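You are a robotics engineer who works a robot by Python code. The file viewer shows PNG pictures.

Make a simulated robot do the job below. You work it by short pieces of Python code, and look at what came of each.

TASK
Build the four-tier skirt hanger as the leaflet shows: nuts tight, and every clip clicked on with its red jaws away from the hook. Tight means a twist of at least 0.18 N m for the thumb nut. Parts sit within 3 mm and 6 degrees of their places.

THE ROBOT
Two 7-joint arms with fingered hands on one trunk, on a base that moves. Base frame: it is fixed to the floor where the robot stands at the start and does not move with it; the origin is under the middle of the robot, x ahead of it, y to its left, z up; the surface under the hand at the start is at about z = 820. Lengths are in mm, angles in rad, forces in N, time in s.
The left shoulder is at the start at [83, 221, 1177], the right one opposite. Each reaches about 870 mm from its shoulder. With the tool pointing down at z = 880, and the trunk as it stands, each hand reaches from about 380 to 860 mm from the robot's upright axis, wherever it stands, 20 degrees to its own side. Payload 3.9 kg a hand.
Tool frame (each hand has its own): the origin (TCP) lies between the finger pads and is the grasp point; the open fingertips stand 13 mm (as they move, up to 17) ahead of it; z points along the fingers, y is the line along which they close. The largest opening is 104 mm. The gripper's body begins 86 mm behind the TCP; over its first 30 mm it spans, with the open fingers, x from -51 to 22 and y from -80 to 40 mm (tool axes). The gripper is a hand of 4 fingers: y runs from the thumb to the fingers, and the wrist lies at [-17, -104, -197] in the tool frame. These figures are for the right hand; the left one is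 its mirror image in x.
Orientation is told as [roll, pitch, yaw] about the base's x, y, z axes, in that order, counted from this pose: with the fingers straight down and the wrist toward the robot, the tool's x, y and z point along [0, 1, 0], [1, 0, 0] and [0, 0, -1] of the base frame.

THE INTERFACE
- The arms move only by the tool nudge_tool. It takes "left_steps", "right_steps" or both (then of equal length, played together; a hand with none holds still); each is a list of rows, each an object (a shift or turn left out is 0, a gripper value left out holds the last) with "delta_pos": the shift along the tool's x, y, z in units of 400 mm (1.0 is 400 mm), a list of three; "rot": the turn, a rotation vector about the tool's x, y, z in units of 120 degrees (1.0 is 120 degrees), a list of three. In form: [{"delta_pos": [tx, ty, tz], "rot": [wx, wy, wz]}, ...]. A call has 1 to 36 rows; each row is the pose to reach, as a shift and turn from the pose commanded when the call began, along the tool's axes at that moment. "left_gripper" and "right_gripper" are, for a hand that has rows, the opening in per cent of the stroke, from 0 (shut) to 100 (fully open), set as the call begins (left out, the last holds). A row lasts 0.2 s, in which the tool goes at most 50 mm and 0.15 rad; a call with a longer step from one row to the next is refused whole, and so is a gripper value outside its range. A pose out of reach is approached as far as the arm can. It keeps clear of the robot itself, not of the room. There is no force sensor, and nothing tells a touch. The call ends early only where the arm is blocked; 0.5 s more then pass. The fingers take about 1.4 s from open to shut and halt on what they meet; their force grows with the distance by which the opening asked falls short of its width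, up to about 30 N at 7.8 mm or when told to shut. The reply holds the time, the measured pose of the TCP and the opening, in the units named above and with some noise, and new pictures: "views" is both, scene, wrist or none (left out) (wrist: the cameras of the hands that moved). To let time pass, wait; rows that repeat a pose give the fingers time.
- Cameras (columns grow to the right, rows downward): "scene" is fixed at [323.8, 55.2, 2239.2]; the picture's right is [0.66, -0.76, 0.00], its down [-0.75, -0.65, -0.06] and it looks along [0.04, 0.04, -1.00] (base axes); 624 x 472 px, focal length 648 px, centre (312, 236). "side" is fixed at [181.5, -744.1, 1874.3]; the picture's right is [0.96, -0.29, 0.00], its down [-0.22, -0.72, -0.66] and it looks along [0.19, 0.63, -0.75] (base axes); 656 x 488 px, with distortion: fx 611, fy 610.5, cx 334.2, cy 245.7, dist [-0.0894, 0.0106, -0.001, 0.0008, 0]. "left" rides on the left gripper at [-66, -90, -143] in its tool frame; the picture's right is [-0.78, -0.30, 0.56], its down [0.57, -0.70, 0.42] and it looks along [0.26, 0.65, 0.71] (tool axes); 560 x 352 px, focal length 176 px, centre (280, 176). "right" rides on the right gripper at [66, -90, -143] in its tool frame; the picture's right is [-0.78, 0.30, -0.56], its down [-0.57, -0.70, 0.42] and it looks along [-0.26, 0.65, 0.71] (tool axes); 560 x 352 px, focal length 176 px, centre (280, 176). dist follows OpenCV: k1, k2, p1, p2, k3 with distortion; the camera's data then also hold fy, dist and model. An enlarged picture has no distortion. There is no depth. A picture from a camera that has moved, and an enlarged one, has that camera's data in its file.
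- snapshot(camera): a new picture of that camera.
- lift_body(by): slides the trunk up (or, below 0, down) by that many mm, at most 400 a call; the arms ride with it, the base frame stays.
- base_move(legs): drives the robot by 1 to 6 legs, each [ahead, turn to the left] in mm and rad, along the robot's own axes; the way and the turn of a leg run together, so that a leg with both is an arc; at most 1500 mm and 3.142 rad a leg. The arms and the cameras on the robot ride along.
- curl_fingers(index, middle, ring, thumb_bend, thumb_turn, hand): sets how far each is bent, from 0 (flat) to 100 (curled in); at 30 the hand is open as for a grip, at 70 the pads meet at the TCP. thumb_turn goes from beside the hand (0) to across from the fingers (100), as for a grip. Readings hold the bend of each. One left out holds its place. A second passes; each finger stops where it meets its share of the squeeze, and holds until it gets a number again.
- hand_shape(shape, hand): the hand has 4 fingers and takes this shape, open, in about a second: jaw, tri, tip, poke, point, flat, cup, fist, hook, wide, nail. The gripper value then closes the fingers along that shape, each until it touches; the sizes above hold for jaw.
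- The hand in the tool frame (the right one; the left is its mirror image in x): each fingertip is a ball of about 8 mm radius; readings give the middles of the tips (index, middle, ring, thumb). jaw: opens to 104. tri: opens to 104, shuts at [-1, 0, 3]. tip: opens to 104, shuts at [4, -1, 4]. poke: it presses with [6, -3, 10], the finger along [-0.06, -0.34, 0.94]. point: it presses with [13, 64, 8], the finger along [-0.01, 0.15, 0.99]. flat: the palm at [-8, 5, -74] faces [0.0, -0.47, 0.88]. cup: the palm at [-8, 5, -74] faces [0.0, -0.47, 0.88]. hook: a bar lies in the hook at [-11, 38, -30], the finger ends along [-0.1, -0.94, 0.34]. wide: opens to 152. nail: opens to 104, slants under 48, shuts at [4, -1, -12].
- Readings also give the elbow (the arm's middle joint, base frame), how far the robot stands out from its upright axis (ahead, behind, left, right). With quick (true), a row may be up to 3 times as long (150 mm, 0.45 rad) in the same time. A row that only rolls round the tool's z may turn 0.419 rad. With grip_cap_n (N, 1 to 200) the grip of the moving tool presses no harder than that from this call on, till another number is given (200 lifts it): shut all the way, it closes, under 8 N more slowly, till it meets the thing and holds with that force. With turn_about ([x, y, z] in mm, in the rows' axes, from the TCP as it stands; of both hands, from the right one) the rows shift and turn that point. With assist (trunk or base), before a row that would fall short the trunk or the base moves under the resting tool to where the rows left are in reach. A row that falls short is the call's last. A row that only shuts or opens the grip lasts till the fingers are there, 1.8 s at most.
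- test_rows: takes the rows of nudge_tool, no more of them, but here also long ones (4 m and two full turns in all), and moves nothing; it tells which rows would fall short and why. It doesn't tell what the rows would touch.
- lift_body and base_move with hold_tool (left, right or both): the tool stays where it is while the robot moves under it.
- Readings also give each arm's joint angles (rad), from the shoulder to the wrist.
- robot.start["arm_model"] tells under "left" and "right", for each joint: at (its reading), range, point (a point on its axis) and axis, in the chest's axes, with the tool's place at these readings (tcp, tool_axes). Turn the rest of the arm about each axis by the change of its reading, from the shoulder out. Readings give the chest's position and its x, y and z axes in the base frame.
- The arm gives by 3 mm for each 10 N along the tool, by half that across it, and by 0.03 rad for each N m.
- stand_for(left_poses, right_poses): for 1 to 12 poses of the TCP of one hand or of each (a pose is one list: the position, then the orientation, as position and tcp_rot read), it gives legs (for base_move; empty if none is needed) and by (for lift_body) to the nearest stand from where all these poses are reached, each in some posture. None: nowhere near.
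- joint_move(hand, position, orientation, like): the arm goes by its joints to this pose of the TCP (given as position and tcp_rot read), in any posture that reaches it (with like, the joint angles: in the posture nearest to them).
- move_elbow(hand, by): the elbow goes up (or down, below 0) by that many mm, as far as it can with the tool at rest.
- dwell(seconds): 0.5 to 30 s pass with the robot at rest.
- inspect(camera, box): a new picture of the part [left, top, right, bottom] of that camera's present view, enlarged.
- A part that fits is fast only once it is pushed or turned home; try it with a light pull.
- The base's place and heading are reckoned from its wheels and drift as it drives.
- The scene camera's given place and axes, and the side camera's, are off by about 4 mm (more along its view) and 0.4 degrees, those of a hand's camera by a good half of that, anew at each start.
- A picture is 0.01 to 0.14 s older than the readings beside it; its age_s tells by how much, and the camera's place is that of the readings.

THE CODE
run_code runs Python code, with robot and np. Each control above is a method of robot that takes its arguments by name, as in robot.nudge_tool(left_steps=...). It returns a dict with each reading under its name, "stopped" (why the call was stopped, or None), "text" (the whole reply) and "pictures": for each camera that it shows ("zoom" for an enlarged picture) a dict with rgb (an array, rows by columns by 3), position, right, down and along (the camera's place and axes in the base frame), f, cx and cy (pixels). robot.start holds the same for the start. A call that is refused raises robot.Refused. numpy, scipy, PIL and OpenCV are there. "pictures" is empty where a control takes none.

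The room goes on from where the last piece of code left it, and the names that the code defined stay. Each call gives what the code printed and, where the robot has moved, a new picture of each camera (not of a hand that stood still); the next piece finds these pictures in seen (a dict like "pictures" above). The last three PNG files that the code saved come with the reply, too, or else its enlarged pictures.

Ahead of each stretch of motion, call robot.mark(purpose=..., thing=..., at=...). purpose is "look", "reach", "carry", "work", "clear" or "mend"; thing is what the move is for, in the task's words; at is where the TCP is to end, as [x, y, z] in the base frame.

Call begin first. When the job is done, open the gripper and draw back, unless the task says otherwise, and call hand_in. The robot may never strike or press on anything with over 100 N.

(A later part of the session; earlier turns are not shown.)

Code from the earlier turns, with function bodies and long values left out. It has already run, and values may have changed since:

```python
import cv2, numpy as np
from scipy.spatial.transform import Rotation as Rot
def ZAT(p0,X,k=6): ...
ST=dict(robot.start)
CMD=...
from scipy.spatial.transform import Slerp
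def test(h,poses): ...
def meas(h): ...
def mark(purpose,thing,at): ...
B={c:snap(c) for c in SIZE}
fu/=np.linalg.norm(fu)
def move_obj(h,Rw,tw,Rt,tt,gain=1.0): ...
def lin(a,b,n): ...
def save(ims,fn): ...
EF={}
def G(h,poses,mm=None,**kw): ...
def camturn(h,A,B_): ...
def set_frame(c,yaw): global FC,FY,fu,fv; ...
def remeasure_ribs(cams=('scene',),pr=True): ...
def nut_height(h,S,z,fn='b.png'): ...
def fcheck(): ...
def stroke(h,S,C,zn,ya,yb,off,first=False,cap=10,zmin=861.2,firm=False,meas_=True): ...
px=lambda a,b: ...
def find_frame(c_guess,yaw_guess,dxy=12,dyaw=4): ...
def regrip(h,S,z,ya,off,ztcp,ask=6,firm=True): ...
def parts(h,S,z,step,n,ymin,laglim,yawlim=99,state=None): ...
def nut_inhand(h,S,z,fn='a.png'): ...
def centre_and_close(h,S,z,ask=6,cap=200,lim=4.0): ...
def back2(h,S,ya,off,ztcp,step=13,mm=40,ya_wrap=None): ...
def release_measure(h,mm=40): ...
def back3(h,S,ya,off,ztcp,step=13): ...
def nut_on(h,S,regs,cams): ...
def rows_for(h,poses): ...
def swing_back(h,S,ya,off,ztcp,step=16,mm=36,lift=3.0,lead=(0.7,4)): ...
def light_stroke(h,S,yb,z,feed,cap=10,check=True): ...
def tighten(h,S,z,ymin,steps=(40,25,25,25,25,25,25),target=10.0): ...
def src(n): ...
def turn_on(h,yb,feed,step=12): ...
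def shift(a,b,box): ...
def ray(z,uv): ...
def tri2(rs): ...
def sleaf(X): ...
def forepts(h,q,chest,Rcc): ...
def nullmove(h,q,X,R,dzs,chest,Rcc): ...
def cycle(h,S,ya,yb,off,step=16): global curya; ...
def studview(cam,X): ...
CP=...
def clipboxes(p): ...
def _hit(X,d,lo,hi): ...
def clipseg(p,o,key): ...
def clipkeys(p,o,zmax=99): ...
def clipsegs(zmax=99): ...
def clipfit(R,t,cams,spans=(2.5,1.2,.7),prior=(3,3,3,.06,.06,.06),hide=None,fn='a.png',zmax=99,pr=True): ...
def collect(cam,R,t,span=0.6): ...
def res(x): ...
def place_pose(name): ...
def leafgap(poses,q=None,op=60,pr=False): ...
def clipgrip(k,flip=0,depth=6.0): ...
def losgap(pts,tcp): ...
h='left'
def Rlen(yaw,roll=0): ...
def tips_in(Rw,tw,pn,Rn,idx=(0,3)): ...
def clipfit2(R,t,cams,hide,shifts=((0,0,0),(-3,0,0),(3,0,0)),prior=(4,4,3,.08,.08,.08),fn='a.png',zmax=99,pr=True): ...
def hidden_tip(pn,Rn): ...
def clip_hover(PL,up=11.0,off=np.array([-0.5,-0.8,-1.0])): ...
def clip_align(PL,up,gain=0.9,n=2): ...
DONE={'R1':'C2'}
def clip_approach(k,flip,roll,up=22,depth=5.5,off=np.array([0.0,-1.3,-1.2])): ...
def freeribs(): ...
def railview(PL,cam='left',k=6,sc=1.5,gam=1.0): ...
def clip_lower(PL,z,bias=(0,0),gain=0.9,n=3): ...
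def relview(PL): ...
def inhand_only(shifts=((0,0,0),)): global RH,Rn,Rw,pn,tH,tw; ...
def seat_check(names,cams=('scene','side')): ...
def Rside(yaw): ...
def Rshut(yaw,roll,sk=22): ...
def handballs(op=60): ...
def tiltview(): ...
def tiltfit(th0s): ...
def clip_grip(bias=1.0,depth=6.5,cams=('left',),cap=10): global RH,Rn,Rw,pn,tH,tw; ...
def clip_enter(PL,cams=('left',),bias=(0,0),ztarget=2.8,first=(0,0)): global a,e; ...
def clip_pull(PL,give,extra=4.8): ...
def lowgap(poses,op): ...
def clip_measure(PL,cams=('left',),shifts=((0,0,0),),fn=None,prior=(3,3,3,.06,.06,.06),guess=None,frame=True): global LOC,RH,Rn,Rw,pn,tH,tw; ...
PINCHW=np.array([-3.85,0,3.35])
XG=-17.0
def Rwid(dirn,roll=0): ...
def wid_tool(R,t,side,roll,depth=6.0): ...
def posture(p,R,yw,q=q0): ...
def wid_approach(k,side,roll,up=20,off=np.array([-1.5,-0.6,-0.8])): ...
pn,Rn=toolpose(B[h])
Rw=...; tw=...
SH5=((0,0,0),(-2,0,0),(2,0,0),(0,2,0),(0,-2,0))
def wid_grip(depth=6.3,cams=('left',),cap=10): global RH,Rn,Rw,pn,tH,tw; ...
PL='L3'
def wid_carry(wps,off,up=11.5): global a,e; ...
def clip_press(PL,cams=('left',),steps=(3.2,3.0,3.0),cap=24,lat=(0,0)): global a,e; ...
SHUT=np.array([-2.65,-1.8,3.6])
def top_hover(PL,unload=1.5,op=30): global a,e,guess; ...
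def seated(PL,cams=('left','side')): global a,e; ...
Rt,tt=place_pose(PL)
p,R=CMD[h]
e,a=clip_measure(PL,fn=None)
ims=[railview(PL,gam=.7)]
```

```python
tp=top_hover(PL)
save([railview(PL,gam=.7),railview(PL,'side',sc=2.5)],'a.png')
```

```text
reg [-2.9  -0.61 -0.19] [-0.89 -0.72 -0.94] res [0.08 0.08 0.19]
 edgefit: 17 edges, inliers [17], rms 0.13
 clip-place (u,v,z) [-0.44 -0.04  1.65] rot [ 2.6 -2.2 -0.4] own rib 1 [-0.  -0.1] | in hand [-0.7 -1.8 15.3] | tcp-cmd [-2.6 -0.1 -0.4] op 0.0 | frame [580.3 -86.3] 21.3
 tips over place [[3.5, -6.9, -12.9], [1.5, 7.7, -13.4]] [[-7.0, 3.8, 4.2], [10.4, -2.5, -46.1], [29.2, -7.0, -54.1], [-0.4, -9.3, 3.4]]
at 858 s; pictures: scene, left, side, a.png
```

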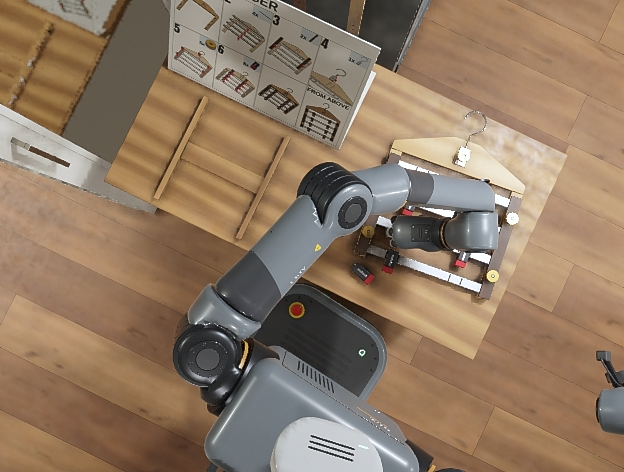

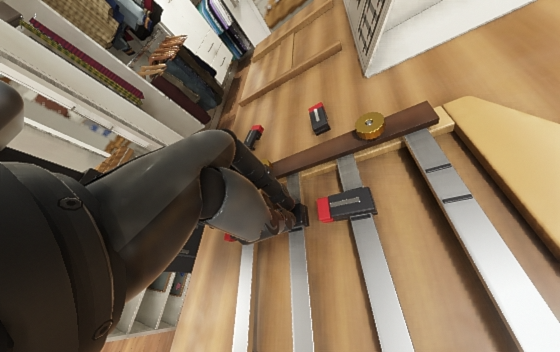

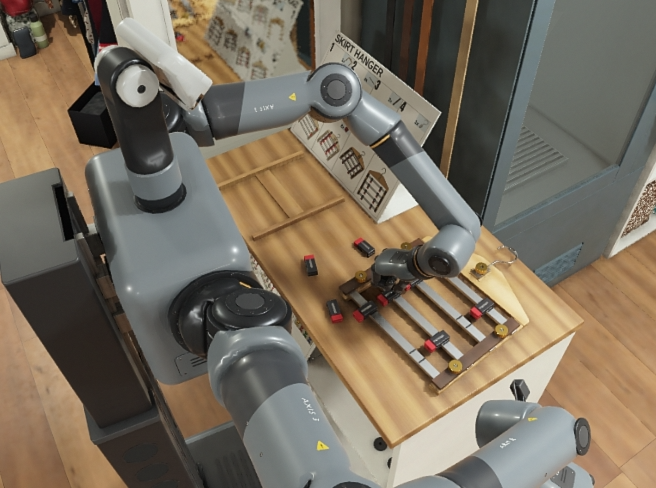

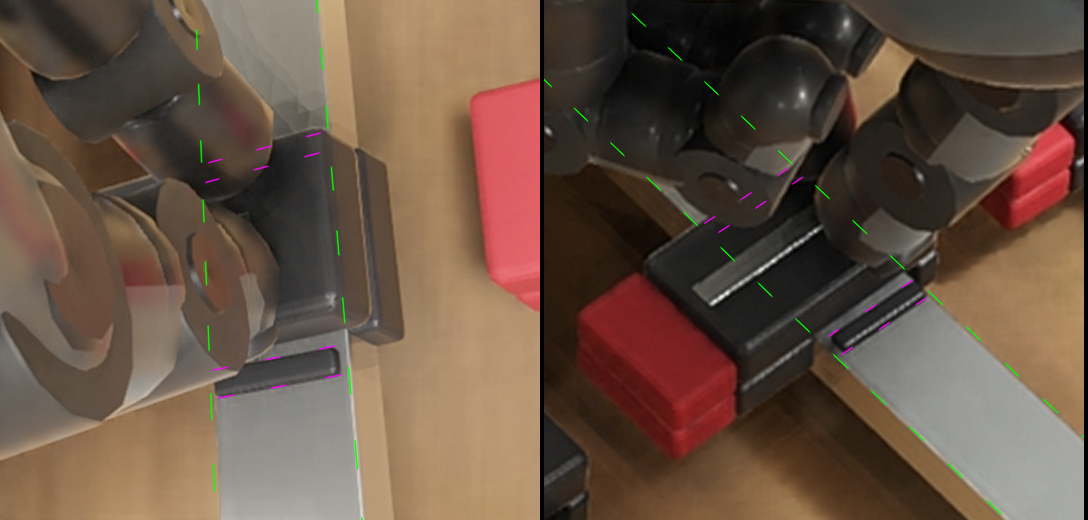

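```python
p,R=CMD[h]; G(h,[(p-[0,0,z],R) for z in(2.5,5.5,8.3)],pr=False)
tp=seated(PL); ims=[railview(PL,gam=.7),railview(PL,'side',sc=2.5)]; print(ST['left_fingertips'])
save(ims,'a.png')
```

```text
reg [-1.05 -0.08 -0.49] [ 0.04 -1.3  -0.5 ] res [0.07 0.02 0.01]
 edgefit: 54 edges, inliers [15, 39], rms 0.11
 clip-place (u,v,z) [ 0.16 -0.42  0.55] rot [ 0.5 -0.6 -0.8] own rib 1 [-0.   -0.01] | in hand [-0.8 -0.8 12.1] | tcp-cmd [-1.4 -0.8  3.6] op 0.0 | frame [580.2 -86.3] 21.26
   tips over place [[5.8, -3.6, -10.6], [-2.1, 6.6, -11.6]] meas-cmd [-1.  -0.5  3.5] [15, 39]
[[-7.7, 1.3, 2.3], [10.5, -3.4, -54.2], [30.8, -5.9, -61.3], [3.1, -5.7, 0.9]]
at 859 s; pictures: scene, left, side, a.png
```

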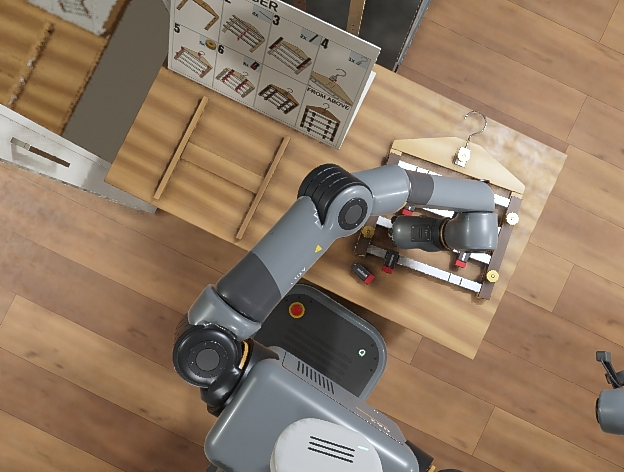

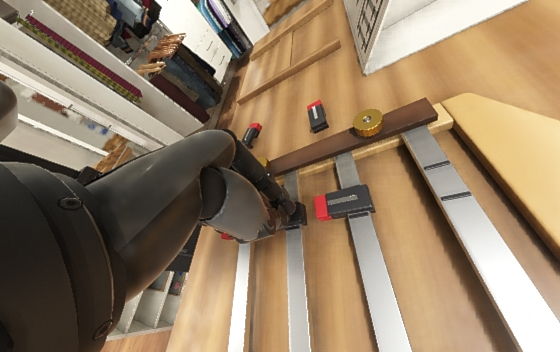

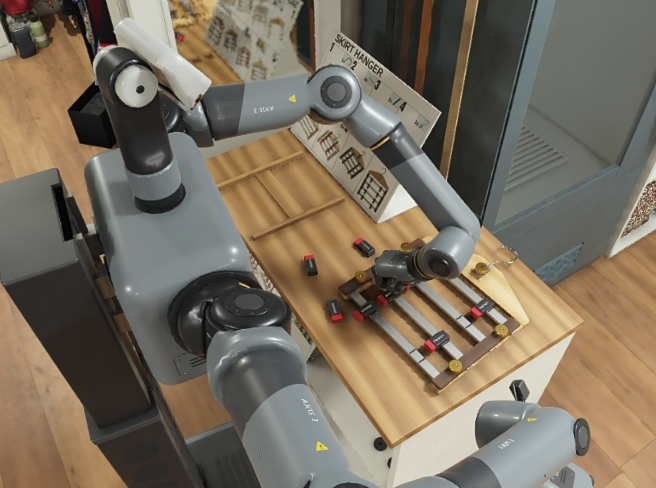

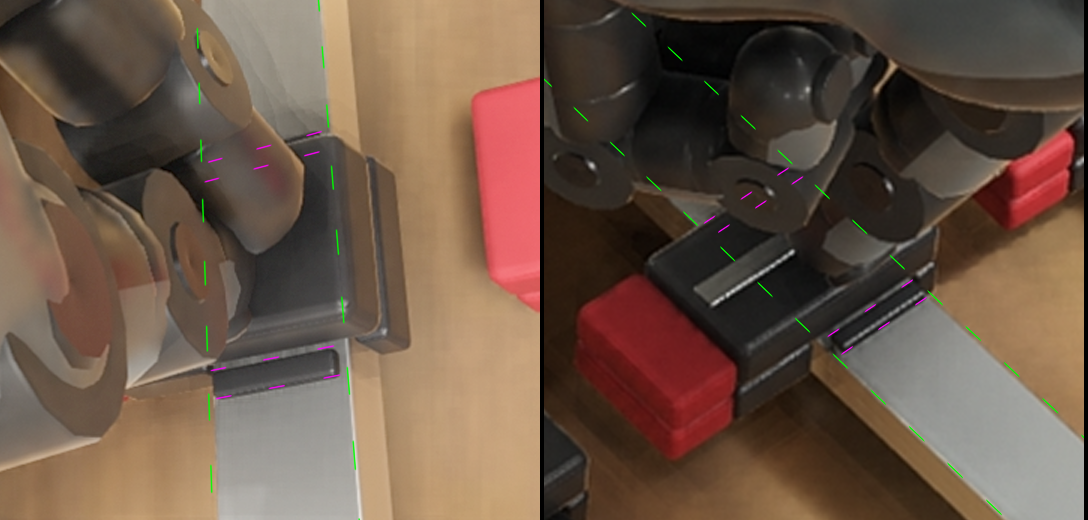

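```python
p,R=CMD[h]; G(h,[(p-[0,0,z],R) for z in(2,3.8,3.8)],pr=False)
tp=seated(PL); ims=[railview(PL,gam=.7),railview(PL,'side',sc=2.5)]; print(ST['left_fingertips'])
save(ims,'a.png')
```

```text
reg [-1.09 -0.11  0.25] [-1.27 -1.07 -1.05] res [0.08 0.08 0.12]
 edgefit: 52 edges, inliers [14, 38], rms 0.11
 clip-place (u,v,z) [ 0.18 -0.22  0.34] rot [ 0.2 -0.1 -0.6] own rib 1 [-0.   -0.09] | in hand [-0.8 -0.4 12. ] | tcp-cmd [-1.2 -1.   7. ] op 0.0 | frame [580.2 -86.2] 21.26
   tips over place [[5.9, -3.4, -10.2], [-2.0, 6.8, -11.2]] meas-cmd [-0.9 -0.7  7.1] [14, 38]
[[-7.7, 1.3, 2.3], [11.9, -1.3, -58.0], [29.9, -4.5, -63.5], [3.1, -5.7, 0.9]]
at 860 s; pictures: scene, side, a.png
```

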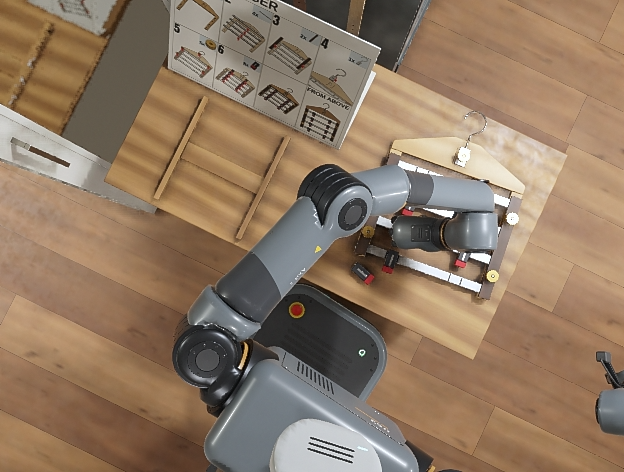

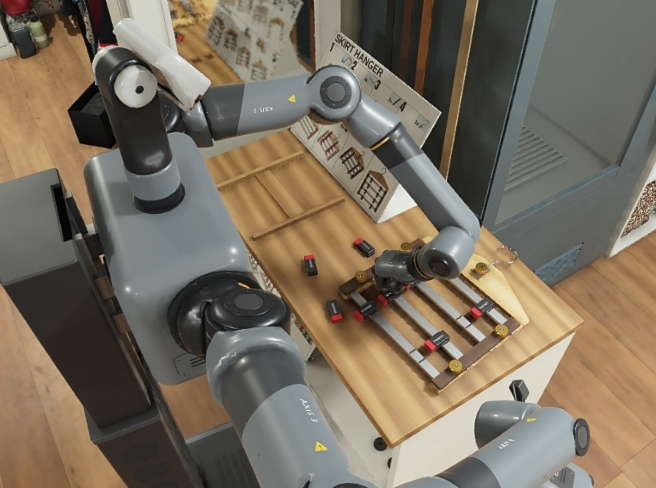

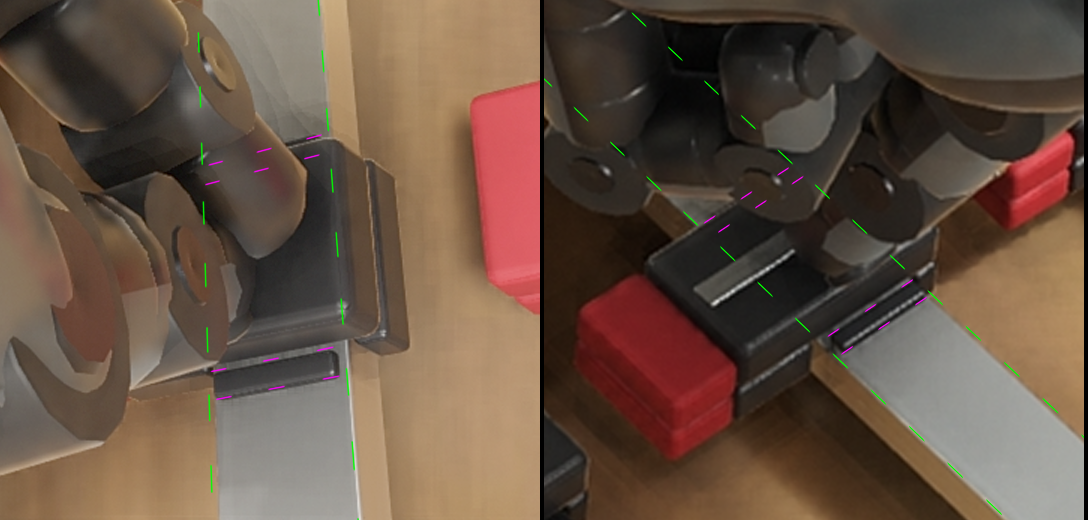

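```python
def repinch(PL,op=30,cap=12,depth=5.0,give=None):
    global e,a
    Rt,tt=place_pose(PL); p,R=CMD[h]; off=pn-p; give=off[2]+0.5 if give is None else give; off[2]=-0.5
    tgt=tt+Rt@np.array([XG,0,depth])-R@PINCHW-off; top=p[2]+give+5.5
    mark('work','clip',tgt)
    ps=[(p+[0,0,give*.8],R),(p+[0,0,give+3],R),(np.r_[p[:2]*.85+tgt[:2]*.15,top],R),(np.r_[p[:2]*.5+tgt[:2]*.5,top],R),(np.r_[p[:2]*.15+tgt[:2]*.85,top],R),(np.r_[tgt[:2],top-3],R),(np.r_[tgt[:2],top-6],R)]
    G(h,ps[:2],pr=False); G(h,ps[2:],op,grip_cap_n=200,pr=False)
    e,a=clip_measure(PL,guess=(Rt,tt),shifts=((0,0,0),(0,0,-1.5),(1.5,0,0)),fn=None); tp=tips_in(Rt,tt,pn,Rn); print(' open tips',tp.round(1).tolist(),ST['left_opening'])
    if e[2]>0.9 or np.abs(tp[:,1]).min()<19.5: save([railview(PL,gam=.7),railview(PL,'side',sc=2.5)],'a.png'); raise RuntimeError('check')
    d=Rt@(np.array([XG-0.5,0,depth])-tp.mean(0)); p,R=CMD[h]
    ps=[(p+d*[s1,s1,s2],R) for s1,s2 in((.8,.35),(1,.75),(1,1))]; print(' gap',lowgap(ps,op))
    G(h,ps,pr=False); G(h,[ps[-1]]*4,0,grip_cap_n=cap,pr=False)
    e,a=clip_measure(PL,guess=(Rt,tt),fn=None); print(' pinched',tips_in(Rt,tt,pn,Rn).round(1).tolist(),ST['left_opening'],(meas(h)[0]-CMD[h][0]).round(1))
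repinch(PL)
r_=clip_pull(PL,0.0,extra=4.5)
e,a=clip_measure(PL,guess=(Rw,tw),fn=None,frame=False); print(tips_in(Rt,tt,pn,Rn).round(1).tolist())
```

```text
reg [-0.77 -0.03  0.65] [-1.    0.31 -0.07] res [0.05 0.05 0.11]
 edgefit: 43 edges, inliers [43], rms 0.13
 clip-place (u,v,z) [ 0.16 -0.19  0.38] rot [ 0.5 -0.5 -0.3] own rib 1 [-0.   -0.06] | in hand [-20.8  -7.2  12.1] | tcp-cmd [-2.8 -0.7 -0.1] op 29.9 | frame [580.2 -86.2] 21.25
 open tips [[-21.2, -22.5, -9.3], [-14.7, 22.1, -9.9]] 29.9
 gap [9. 8. 7.]
 reg [-1.51 -0.7  -0.14] [-0.13  0.39  0.74] res [0.04 0.05 0.09]
 edgefit: 43 edges, inliers [43], rms 0.10
 clip-place (u,v,z) [ 0.17 -0.19  0.34] rot [ 0.7 -0.5 -0.4] own rib 1 [-0.   -0.01] | in hand [-20.4  -6.6  -2.6] | tcp-cmd [-2.5 -0.4 -0.2] op 18.3 | frame [580.3 -86.2] 21.25
 pinched [[-19.1, -17.4, 6.1], [-16.1, 17.9, 5.0]] 18.3 [-1.4 -0.2 -1. ]
pulled [-1.3  0.1 -1.2] [-21.   -6.3  -1.8] 19.0 clip rose 2.6
 reg [-0.35 -0.18  0.77] [-0.01 -1.05 -0.38] res [0.06 0.07 0.15]
 edgefit: 43 edges, inliers [43], rms 0.08
 clip-place (u,v,z) [ 1.14 -0.06  3.71] rot [-1.1  3.3  0.4] own rib 1 [-0.   -0.07] | in hand [-21.   -6.2  -1.6] | tcp-cmd [-1.7 -0.7 -0.4] op 19.0 | frame [580.3 -86.2] 21.25
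[[-18.4, -15.2, 1.5], [-16.4, 15.9, 0.8]]
at 866 s; pictures: scene, left, side, a.png
```

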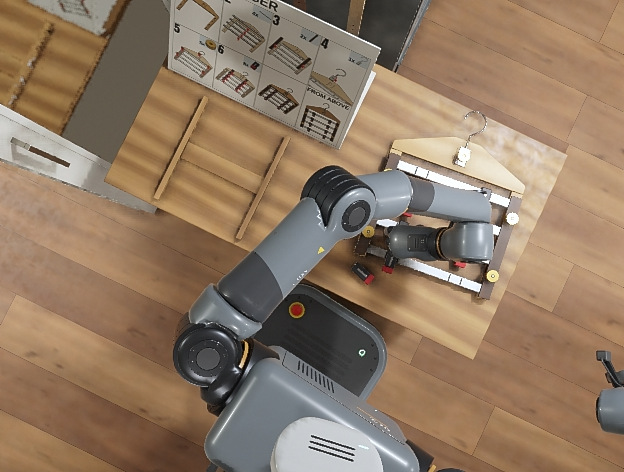

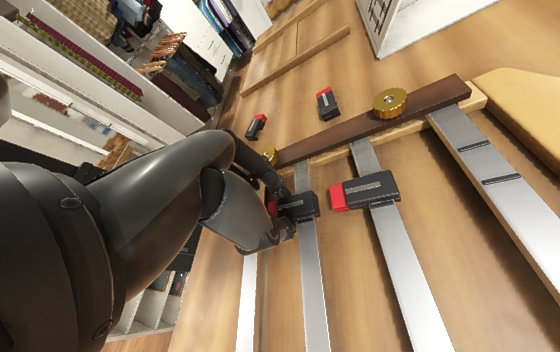

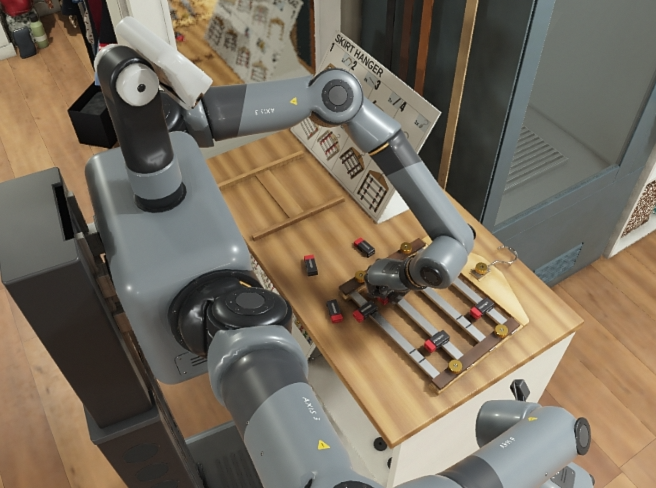

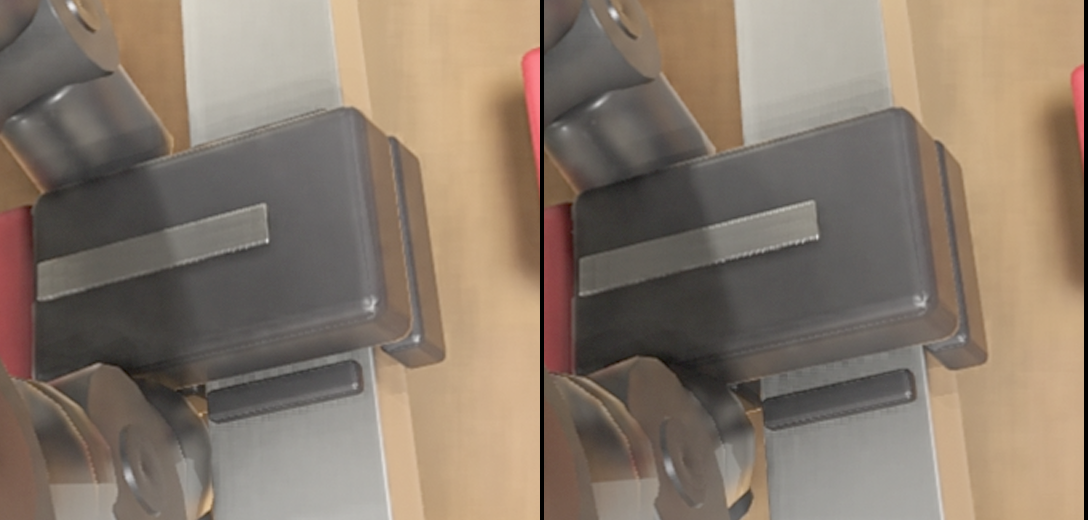

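```python
mark('mend','clip',CMD[h][0]-[0,0,4])
p,R=CMD[h]
G(h,[(p+[0,0,z],R) for z in(4,12,22,30,32)],pr=False)
e,a=clip_measure(PL,shifts=SH5,fn=None); print(tips_in(Rw,tw,pn,Rn).round(1).tolist())
z1=ZAT(B['left'],tt+[0,0,8],k=5); z2=ZAT(B['side'],tt+[0,0,8],k=6)
gm=lambda im,g:(255*(im/255.)**g).astype(np.uint8)
save([gm(cv2.resize(z1['rgb'],None,fx=1.6,fy=1.6,interpolation=cv2.INTER_CUBIC),.7),gm(cv2.resize(z2['rgb'],None,fx=1.4,fy=1.4,interpolation=cv2.INTER_CUBIC),.6)],'a.png')
print(DONE,CP)
```

```text
reg [-1.31 -0.37  0.05] [-0.2  -0.25  0.75] res [0.06 0.07 0.1 ]
 edgefit: 42 edges, inliers [42], rms 0.09
 clip-place (u,v,z) [ 0.65  2.01 29.64] rot [-1.5 12.2  2.2] own rib 1 [-0.   -0.07] | in hand [-20.8  -5.4   4.9] | tcp-cmd [-2.4  0.3  0.1] op 19.0 | frame [580.3 -86.2] 21.25
[[-18.4, -15.1, 2.3], [-17.8, 16.1, 2.1]]
{'R1': 'C2', 'L4': 'C1', 'R3': 'C3', 'L2': 'C6'} {'xr': -36.13121130786452, 'xb': -24.260733175093293, 'xe': 13.852417544878792, 'slot': 9.53041510407989, 'w': 11.004753498179667, 'wr': 10.990729979285758, 't': 7.735155160534391, 'H': 15.54050110508111, 'zr': 1.4086064547956272, 'r': 1.3744548133251278, 'rr': 1.3744548133251278, 'sx0': -22.136509884686596, 'sx1': 4.03127618012944, 'sw': 1.9864410189122526, 'sz': -1.3037375732924295}
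at 868 s; pictures: scene, left, side, a.png
```

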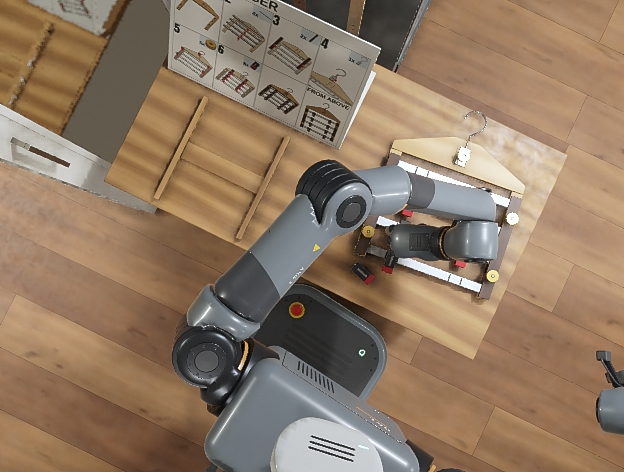

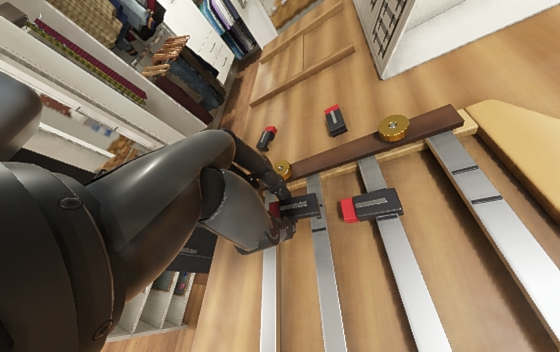

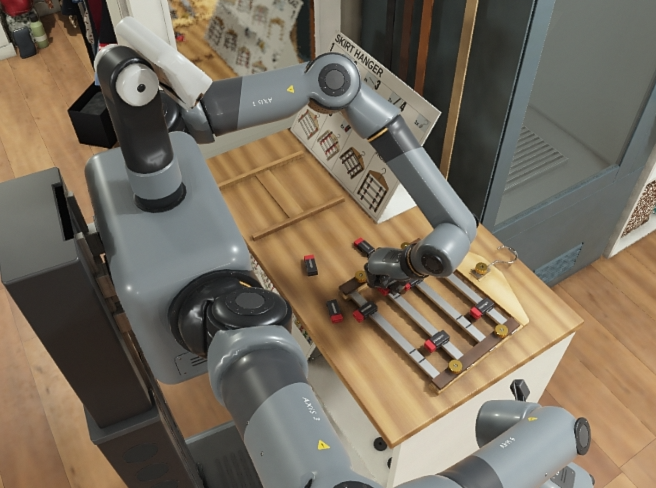

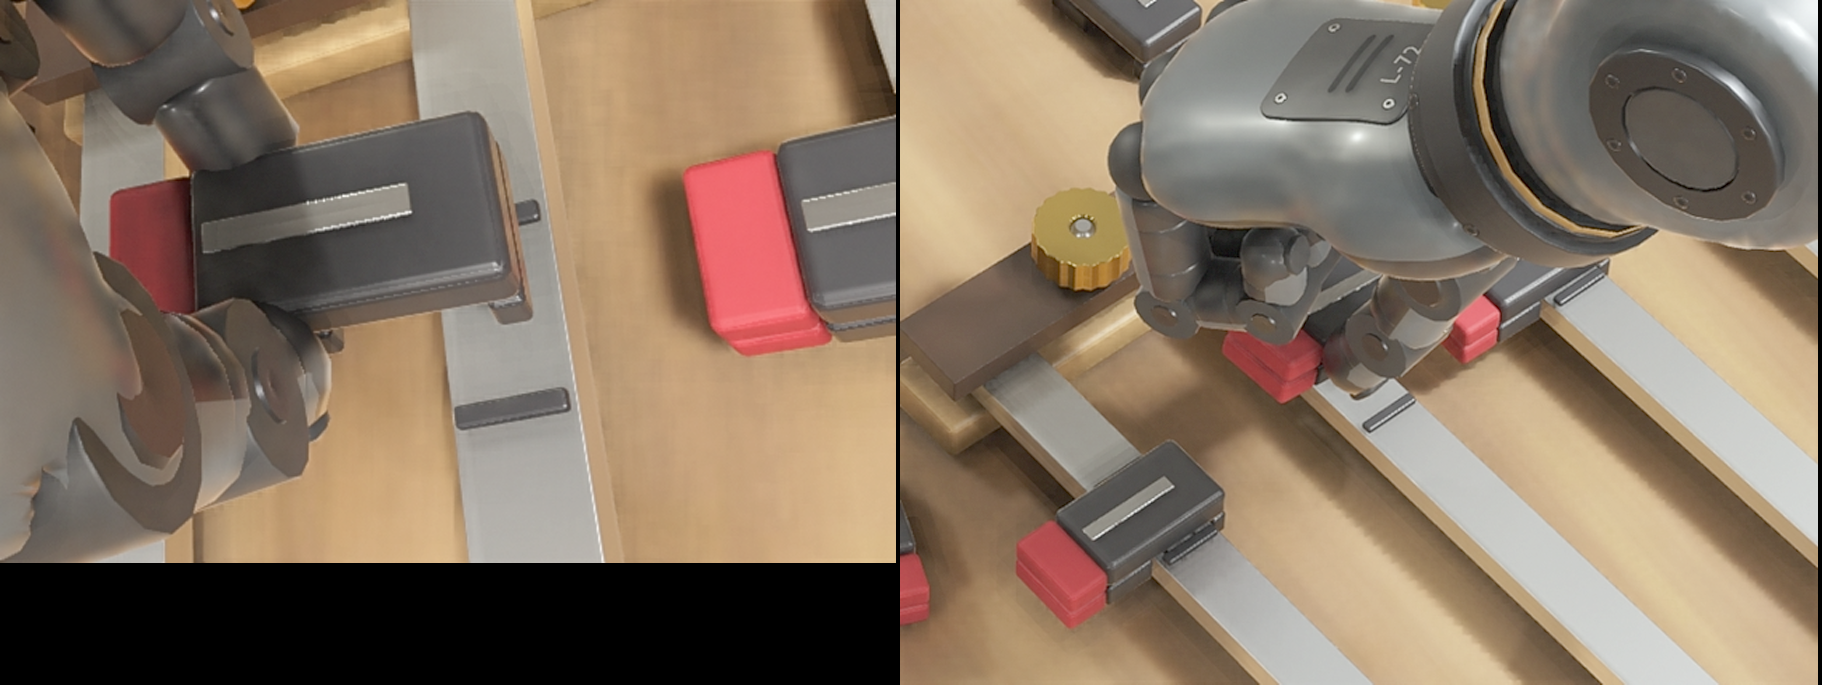

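```python
Rlevel=CMD[h][1].copy()
t1=move_obj(h,Rw,tw,Rt,tt+[0,0,12.0],gain=0.97)
ps=lin(CMD[h],t1,4)+[t1]
t2=move_obj(h,Rw,tw,Rt,tt+[0,0,1.0],gain=0.97)
print(lowgap(ps+[t2],24),lowgap([t2],30)); o,q_=leafgap(ps,op=24); print(o[:,[0,2,3]].min(0)); t_=test(h,ps+[t2])['text']; print(t_[:80])
assert 'every row' in t_
G(h,ps,pr=False)
e,a=clip_measure(PL,shifts=SH5,fn=None); print(tips_in(Rw,tw,pn,Rn).round(1).tolist())
save(list(EF['ims'])+[railview(PL,gam=.7),railview(PL,'side',sc=2.5)],'a.png')
```

```text
[22. 19. 16. 14. 14. 11.] [9.]
[204.22 296.06   0.42]
every row is in reach
left fingertips at the last pose, as now bent (base frame)
 reg [-0.76  0.01 -0.97] [-0.59 -0.33 -1.48] res [0.11 0.1  0.18]
 edgefit: 41 edges, inliers [41], rms 0.10
 clip-place (u,v,z) [ 0.2  -1.18 14.21] rot [-0.  -0.  -0.3] own rib 1 [-0.   -0.19] | in hand [-21.2  -6.    4. ] | tcp-cmd [-2.2 -0.3  0.4] op 19.0 | frame [580.3 -86.2] 21.24
[[-18.8, -15.4, 3.1], [-18.1, 15.8, 3.0]]
at 869 s; pictures: scene, left, side, a.png
```

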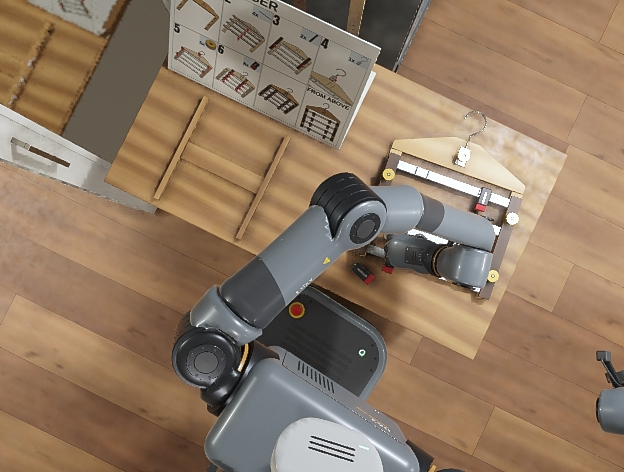

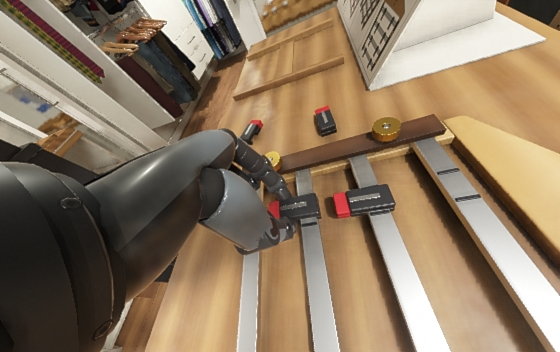

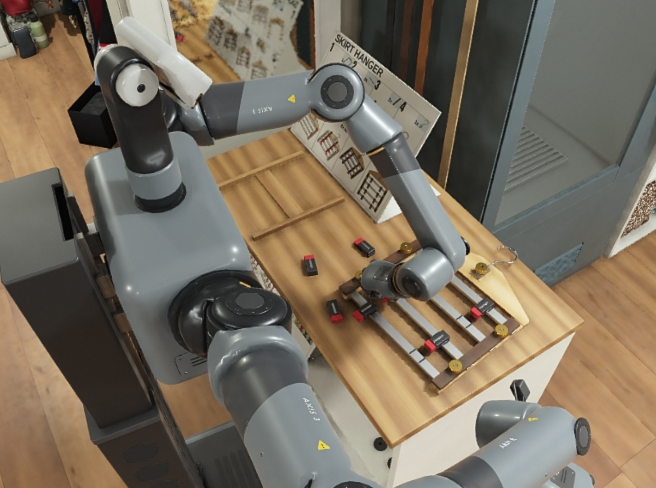

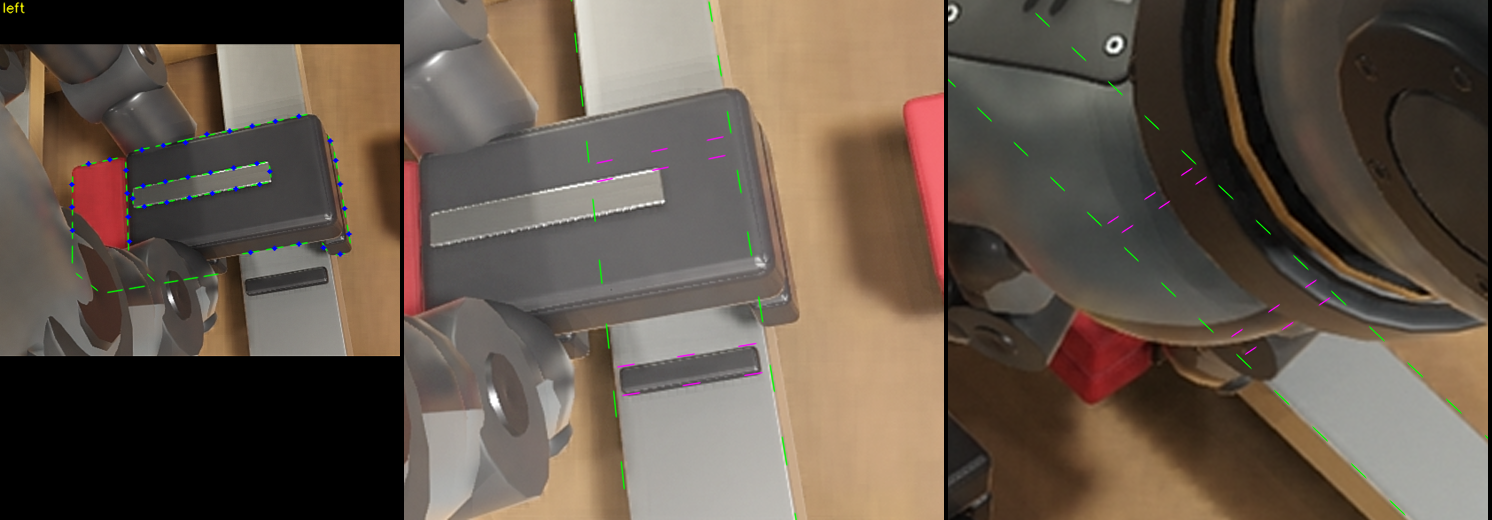

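```python
clip_align(PL,9.0,gain=.85)
e,a=clip_measure(PL,fn=None); ims=[railview(PL,gam=.7)]
if abs(e[0])<0.7 and abs(e[1])<1.0 and abs(a[2])<1.6:
    clip_lower(PL,5.8,gain=0.55,n=2)
    e,a=clip_measure(PL,fn=None); ims+=[railview(PL,gam=.7)]
print(tips_in(Rw,tw,pn,Rn).round(1).tolist())
save(ims,'a.png')
```

```text
reg [-0.69 -1.24  0.1 ] [-0.16 -0.45 -0.99] res [0.08 0.09 0.16]
 edgefit: 41 edges, inliers [41], rms 0.11
 clip-place (u,v,z) [-0.27 -0.6   8.81] rot [ 0.   0.3 -0.2] own rib 1 [-0.   -0.12] | in hand [-21.2  -5.8   4.2] | tcp-cmd [-2.3 -0.7 -0.3] op 19.0 | frame [580.3 -86.2] 21.24
 reg [-1.24  0.47  0.02] [-0.33 -1.34 -0.57] res [0.04 0.03 0.08]
 edgefit: 40 edges, inliers [40], rms 0.13
 clip-place (u,v,z) [-0.32 -0.13  5.62] rot [ 0.8  0.1 -0.7] own rib 1 [-0.   -0.07] | in hand [-20.7  -6.    4.7] | tcp-cmd [-2.4 -0.4 -0.1] op 17.9 | frame [580.3 -86.2] 21.24
[[-18.3, -14.5, 1.6], [-17.8, 14.8, 1.4]]
at 870 s; pictures: scene, left, side, a.png
```

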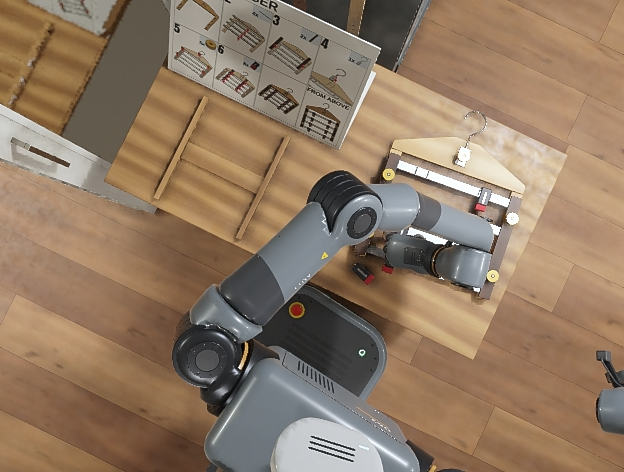

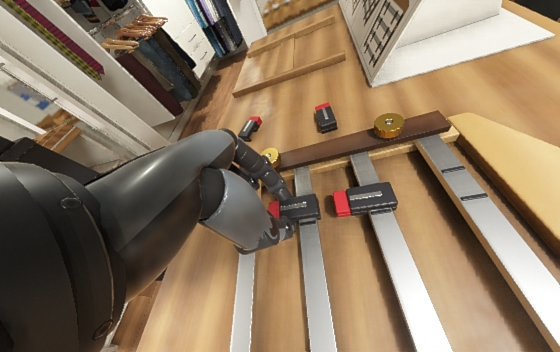

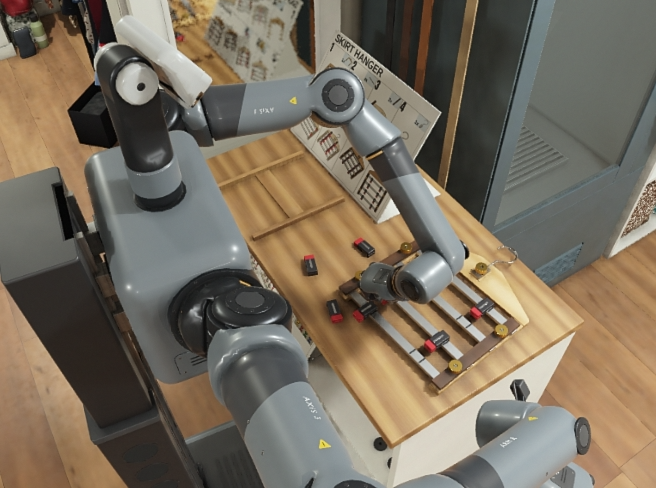

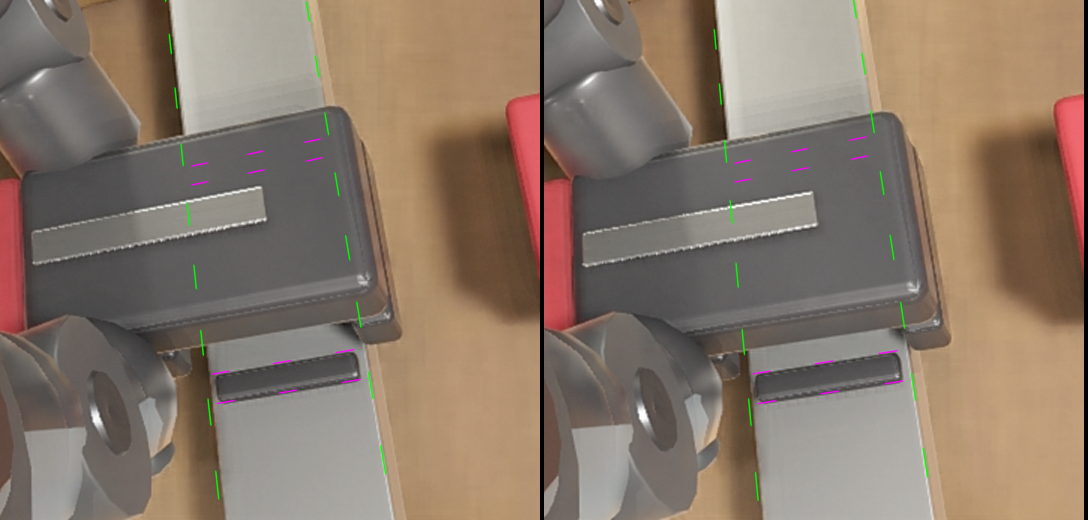

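```python
p,R=CMD[h]; G(h,[(p-[0,0,z],R) for z in(2.2,4.0,4.8)],pr=False)
e,a=clip_measure(PL,fn=None); ims=[railview(PL,gam=.7)]; print(tips_in(Rw,tw,pn,Rn).round(1).tolist(),(meas(h)[0]-CMD[h][0]).round(1))
save(ims+[railview(PL,'side',sc=2.5)],'a.png')
```

```text
reg [-1.16 -0.4   0.1 ] [ 0.47 -0.38 -0.58] res [0.04 0.08 0.11]
 edgefit: 38 edges, inliers [38], rms 0.06
 clip-place (u,v,z) [-0.12 -0.31  1.64] rot [-0.  -1.8 -1.3] own rib 1 [-0.   -0.13] | in hand [-21.   -6.    3.5] | tcp-cmd [-2.1 -0.5 -0.5] op 16.0 | frame [580.4 -86.2] 21.23
[[-17.8, -14.0, 3.3], [-18.0, 14.1, 3.1]] [-1.7 -0.5 -0.7]
at 871 s; pictures: scene, left, side, a.png
```

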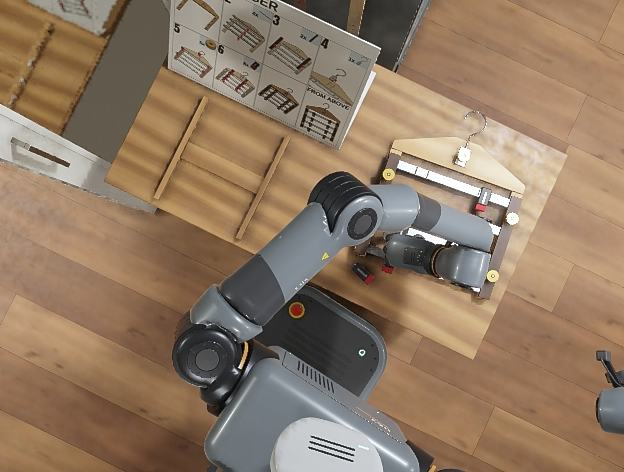

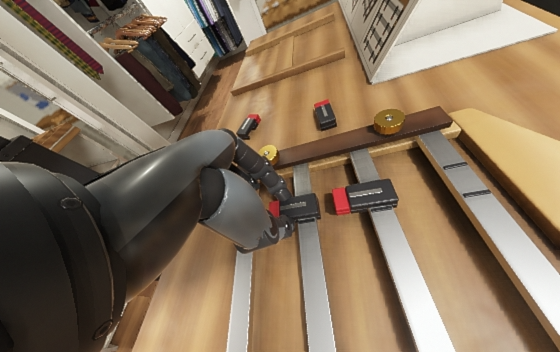

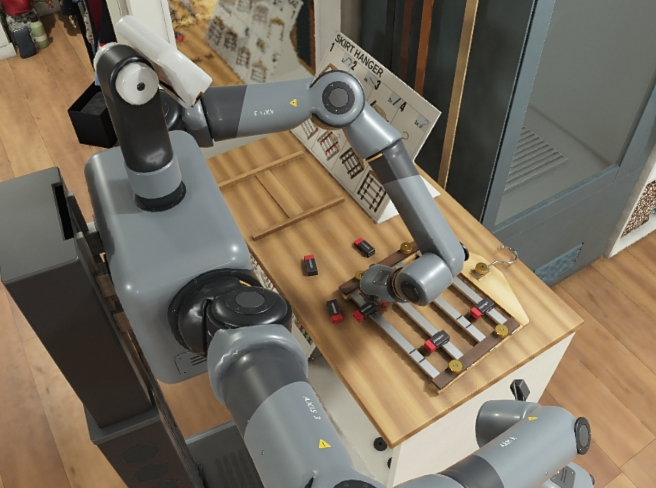

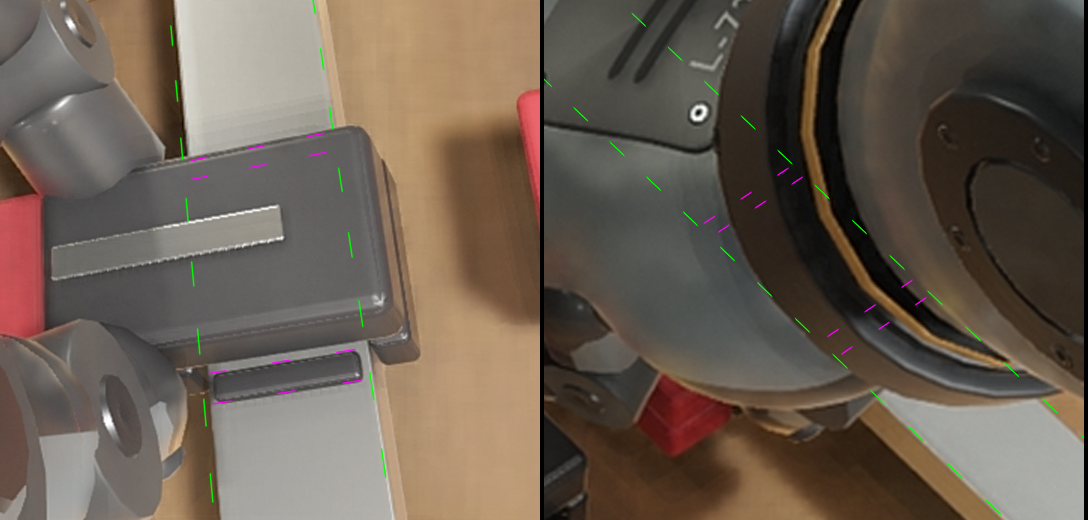

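```python
def top_hover(PL,unload=1.5,op=30,Rto=None,du=0.5):
    global e,a,guess
    Rt,tt=place_pose(PL); p,R=CMD[h]; R2=R if Rto is None else Rto; off=pn-p; off[2]=-0.5; guess=(Rw,tw)
    tgt=np.r_[(tt+fu*du)[:2],tt[2]+8+6.0]-R2@SHUT-off
    mark('work','clip',tgt-[0,0,11]); sl=Slerp([0,1],Rot.from_matrix([R,R2])); Rs=lambda s:sl(s).as_matrix()
    p1=p+[0,0,unload]; top=tgt[2]
    G(h,[(p1,R),(p1+[0,0,1],R),(np.r_[p1[:2]*.9+tgt[:2]*.1,(p1[2]+top)/2],Rs(.15)),(np.r_[p1[:2]*.6+tgt[:2]*.4,top],Rs(.5))],op,grip_cap_n=200,pr=False)
    G(h,[(np.r_[p1[:2]*.15+tgt[:2]*.85,top],Rs(.85)),(tgt,R2),(tgt,R2)],0,grip_cap_n=15,pr=False)
    e,a=clip_measure(PL,guess=guess,shifts=((0,0,0),(0,0,-1.5),(1.5,0,0)),cams=('left','side')); tp=tips_in(*place_pose(PL),pn,Rn); print(' tips over place',tp.round(1).tolist(),ST['left_fingertips']); return tp
tp=top_hover(PL,unload=0.8,Rto=Rlevel)
save([railview(PL,gam=.7),railview(PL,'side',sc=2.5)],'a.png')
```

```text
reg [-1.22  0.15 -0.49] [-0.98 -0.82 -1.64] res [0.12 0.11 0.2 ]
 edgefit: 63 edges, inliers [20, 43], rms 0.11
 clip-place (u,v,z) [-0.38  0.16  2.06] rot [-2.2 -2.9  0.1] own rib 2 [-0.   -0.48] | in hand [-2.4 -3.2 16.2] | tcp-cmd [-3.5 -0.3  0.2] op 11.1 | frame [580.4 -86.2] 21.22
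 tips over place [[-0.5, -16.8, -14.7], [-0.1, 9.8, -15.2]] [[-8.1, 13.3, 3.9], [10.9, -4.6, -45.6], [29.9, -6.5, -53.6], [0.2, -12.0, 2.8]]
at 875 s; pictures: scene, left, side, a.png
```

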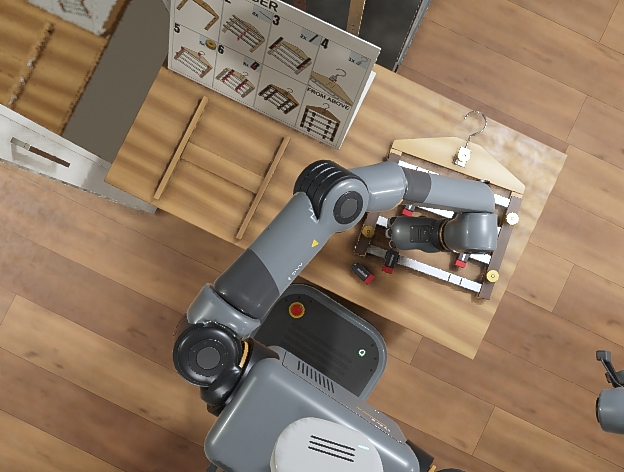

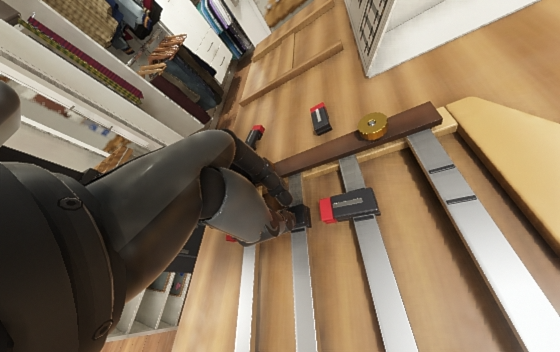

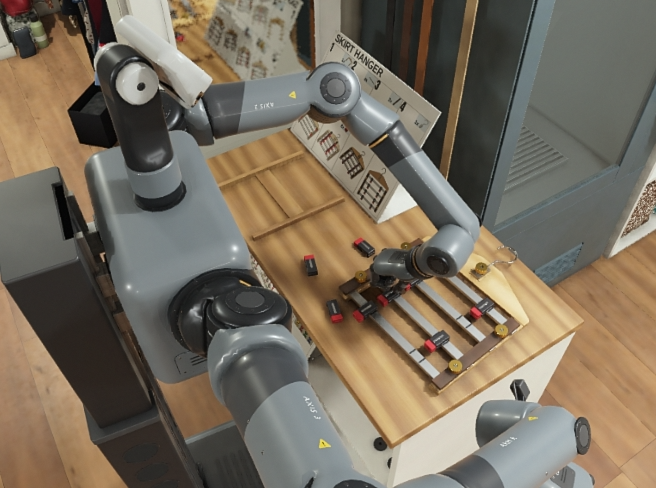

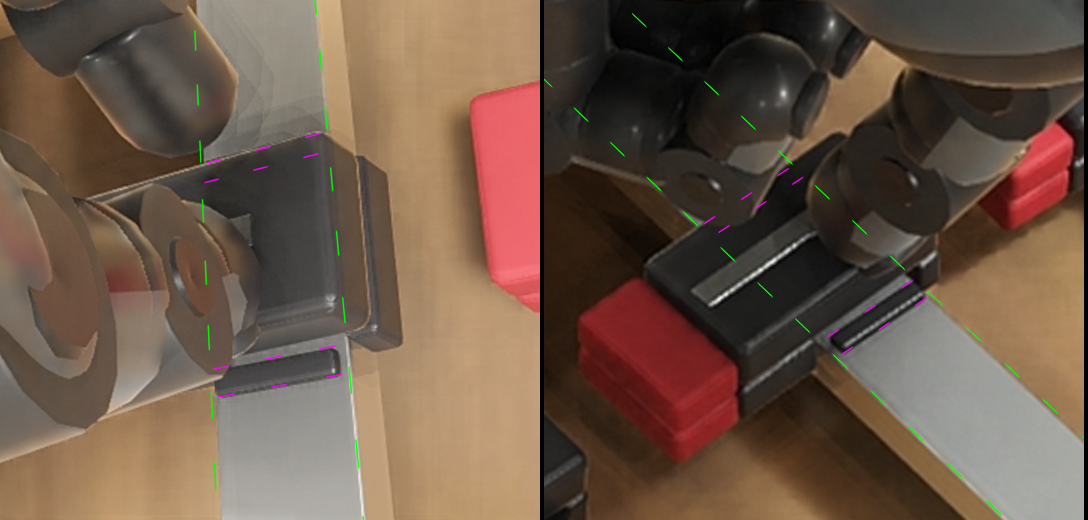

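```python
p,R=CMD[h]; G(h,[(p-[0,0,z],R) for z in(0.5,1.2,2.6,4.4)],pr=False)
tp=seated(PL); ims=[railview(PL,'side',sc=2.5)]
for dz in (1.5,1.5):
    p,R=CMD[h]; G(h,[(p-[0,0,dz],R)],pr=False); tp=seated(PL); ims+=[railview(PL,'side',sc=2.5)]
save(ims,'a.png')
```

```text
reg [-2.32 -0.5  -0.03] [ 0.27 -0.54 -1.64] res [0.04 0.05 0.07]
 edgefit: 49 edges, inliers [13, 35], rms 0.10
 clip-place (u,v,z) [-0.49 -0.23  1.39] rot [ 0.8 -1.6  0.2] own rib 1 [-0.   -0.07] | in hand [-2.3 -3.  12.8] | tcp-cmd [-3.7 -0.3  0.5] op 0.0 | frame [580.2 -86.2] 21.29
   tips over place [[2.3, -6.7, -10.3], [-5.0, 1.0, -12.2]] meas-cmd [-4.1 -0.2  0.1] [13, 35]
 reg [-1.38 -0.9   0.25] [-0.45 -1.06 -1.6 ] res [0.02 0.01 0.04]
 edgefit: 48 edges, inliers [12, 36], rms 0.10
 clip-place (u,v,z) [ 0.2  -0.29  0.24] rot [0.3 0.3 0. ] own rib 1 [0.   0.02] | in hand [-2.6 -2.6 12.7] | tcp-cmd [-2.9 -0.6  0.8] op 0.0 | frame [580.3 -86.2] 21.26
   tips over place [[2.8, -6.2, -9.2], [-4.7, 1.5, -10.7]] meas-cmd [-3.4 -0.7  0.8] [12, 36]
 reg [-1.57 -0.86  0.4 ] [-0.54 -0.79 -1.18] res [0.07 0.07 0.11]
 edgefit: 48 edges, inliers [12, 36], rms 0.11
 clip-place (u,v,z) [ 0.19 -0.19  0.18] rot [ 0.5  0.4 -0. ] own rib 1 [-0.   -0.09] | in hand [-2.6 -2.5 12.8] | tcp-cmd [-2.8 -0.7  2.3] op 0.0 | frame [580.3 -86.2] 21.24
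   tips over place [[2.9, -6.1, -9.2], [-4.7, 1.6, -10.7]] meas-cmd [-3.1 -0.8  2.1] [12, 36]
at 877 s; pictures: scene, left, side, a.png
```

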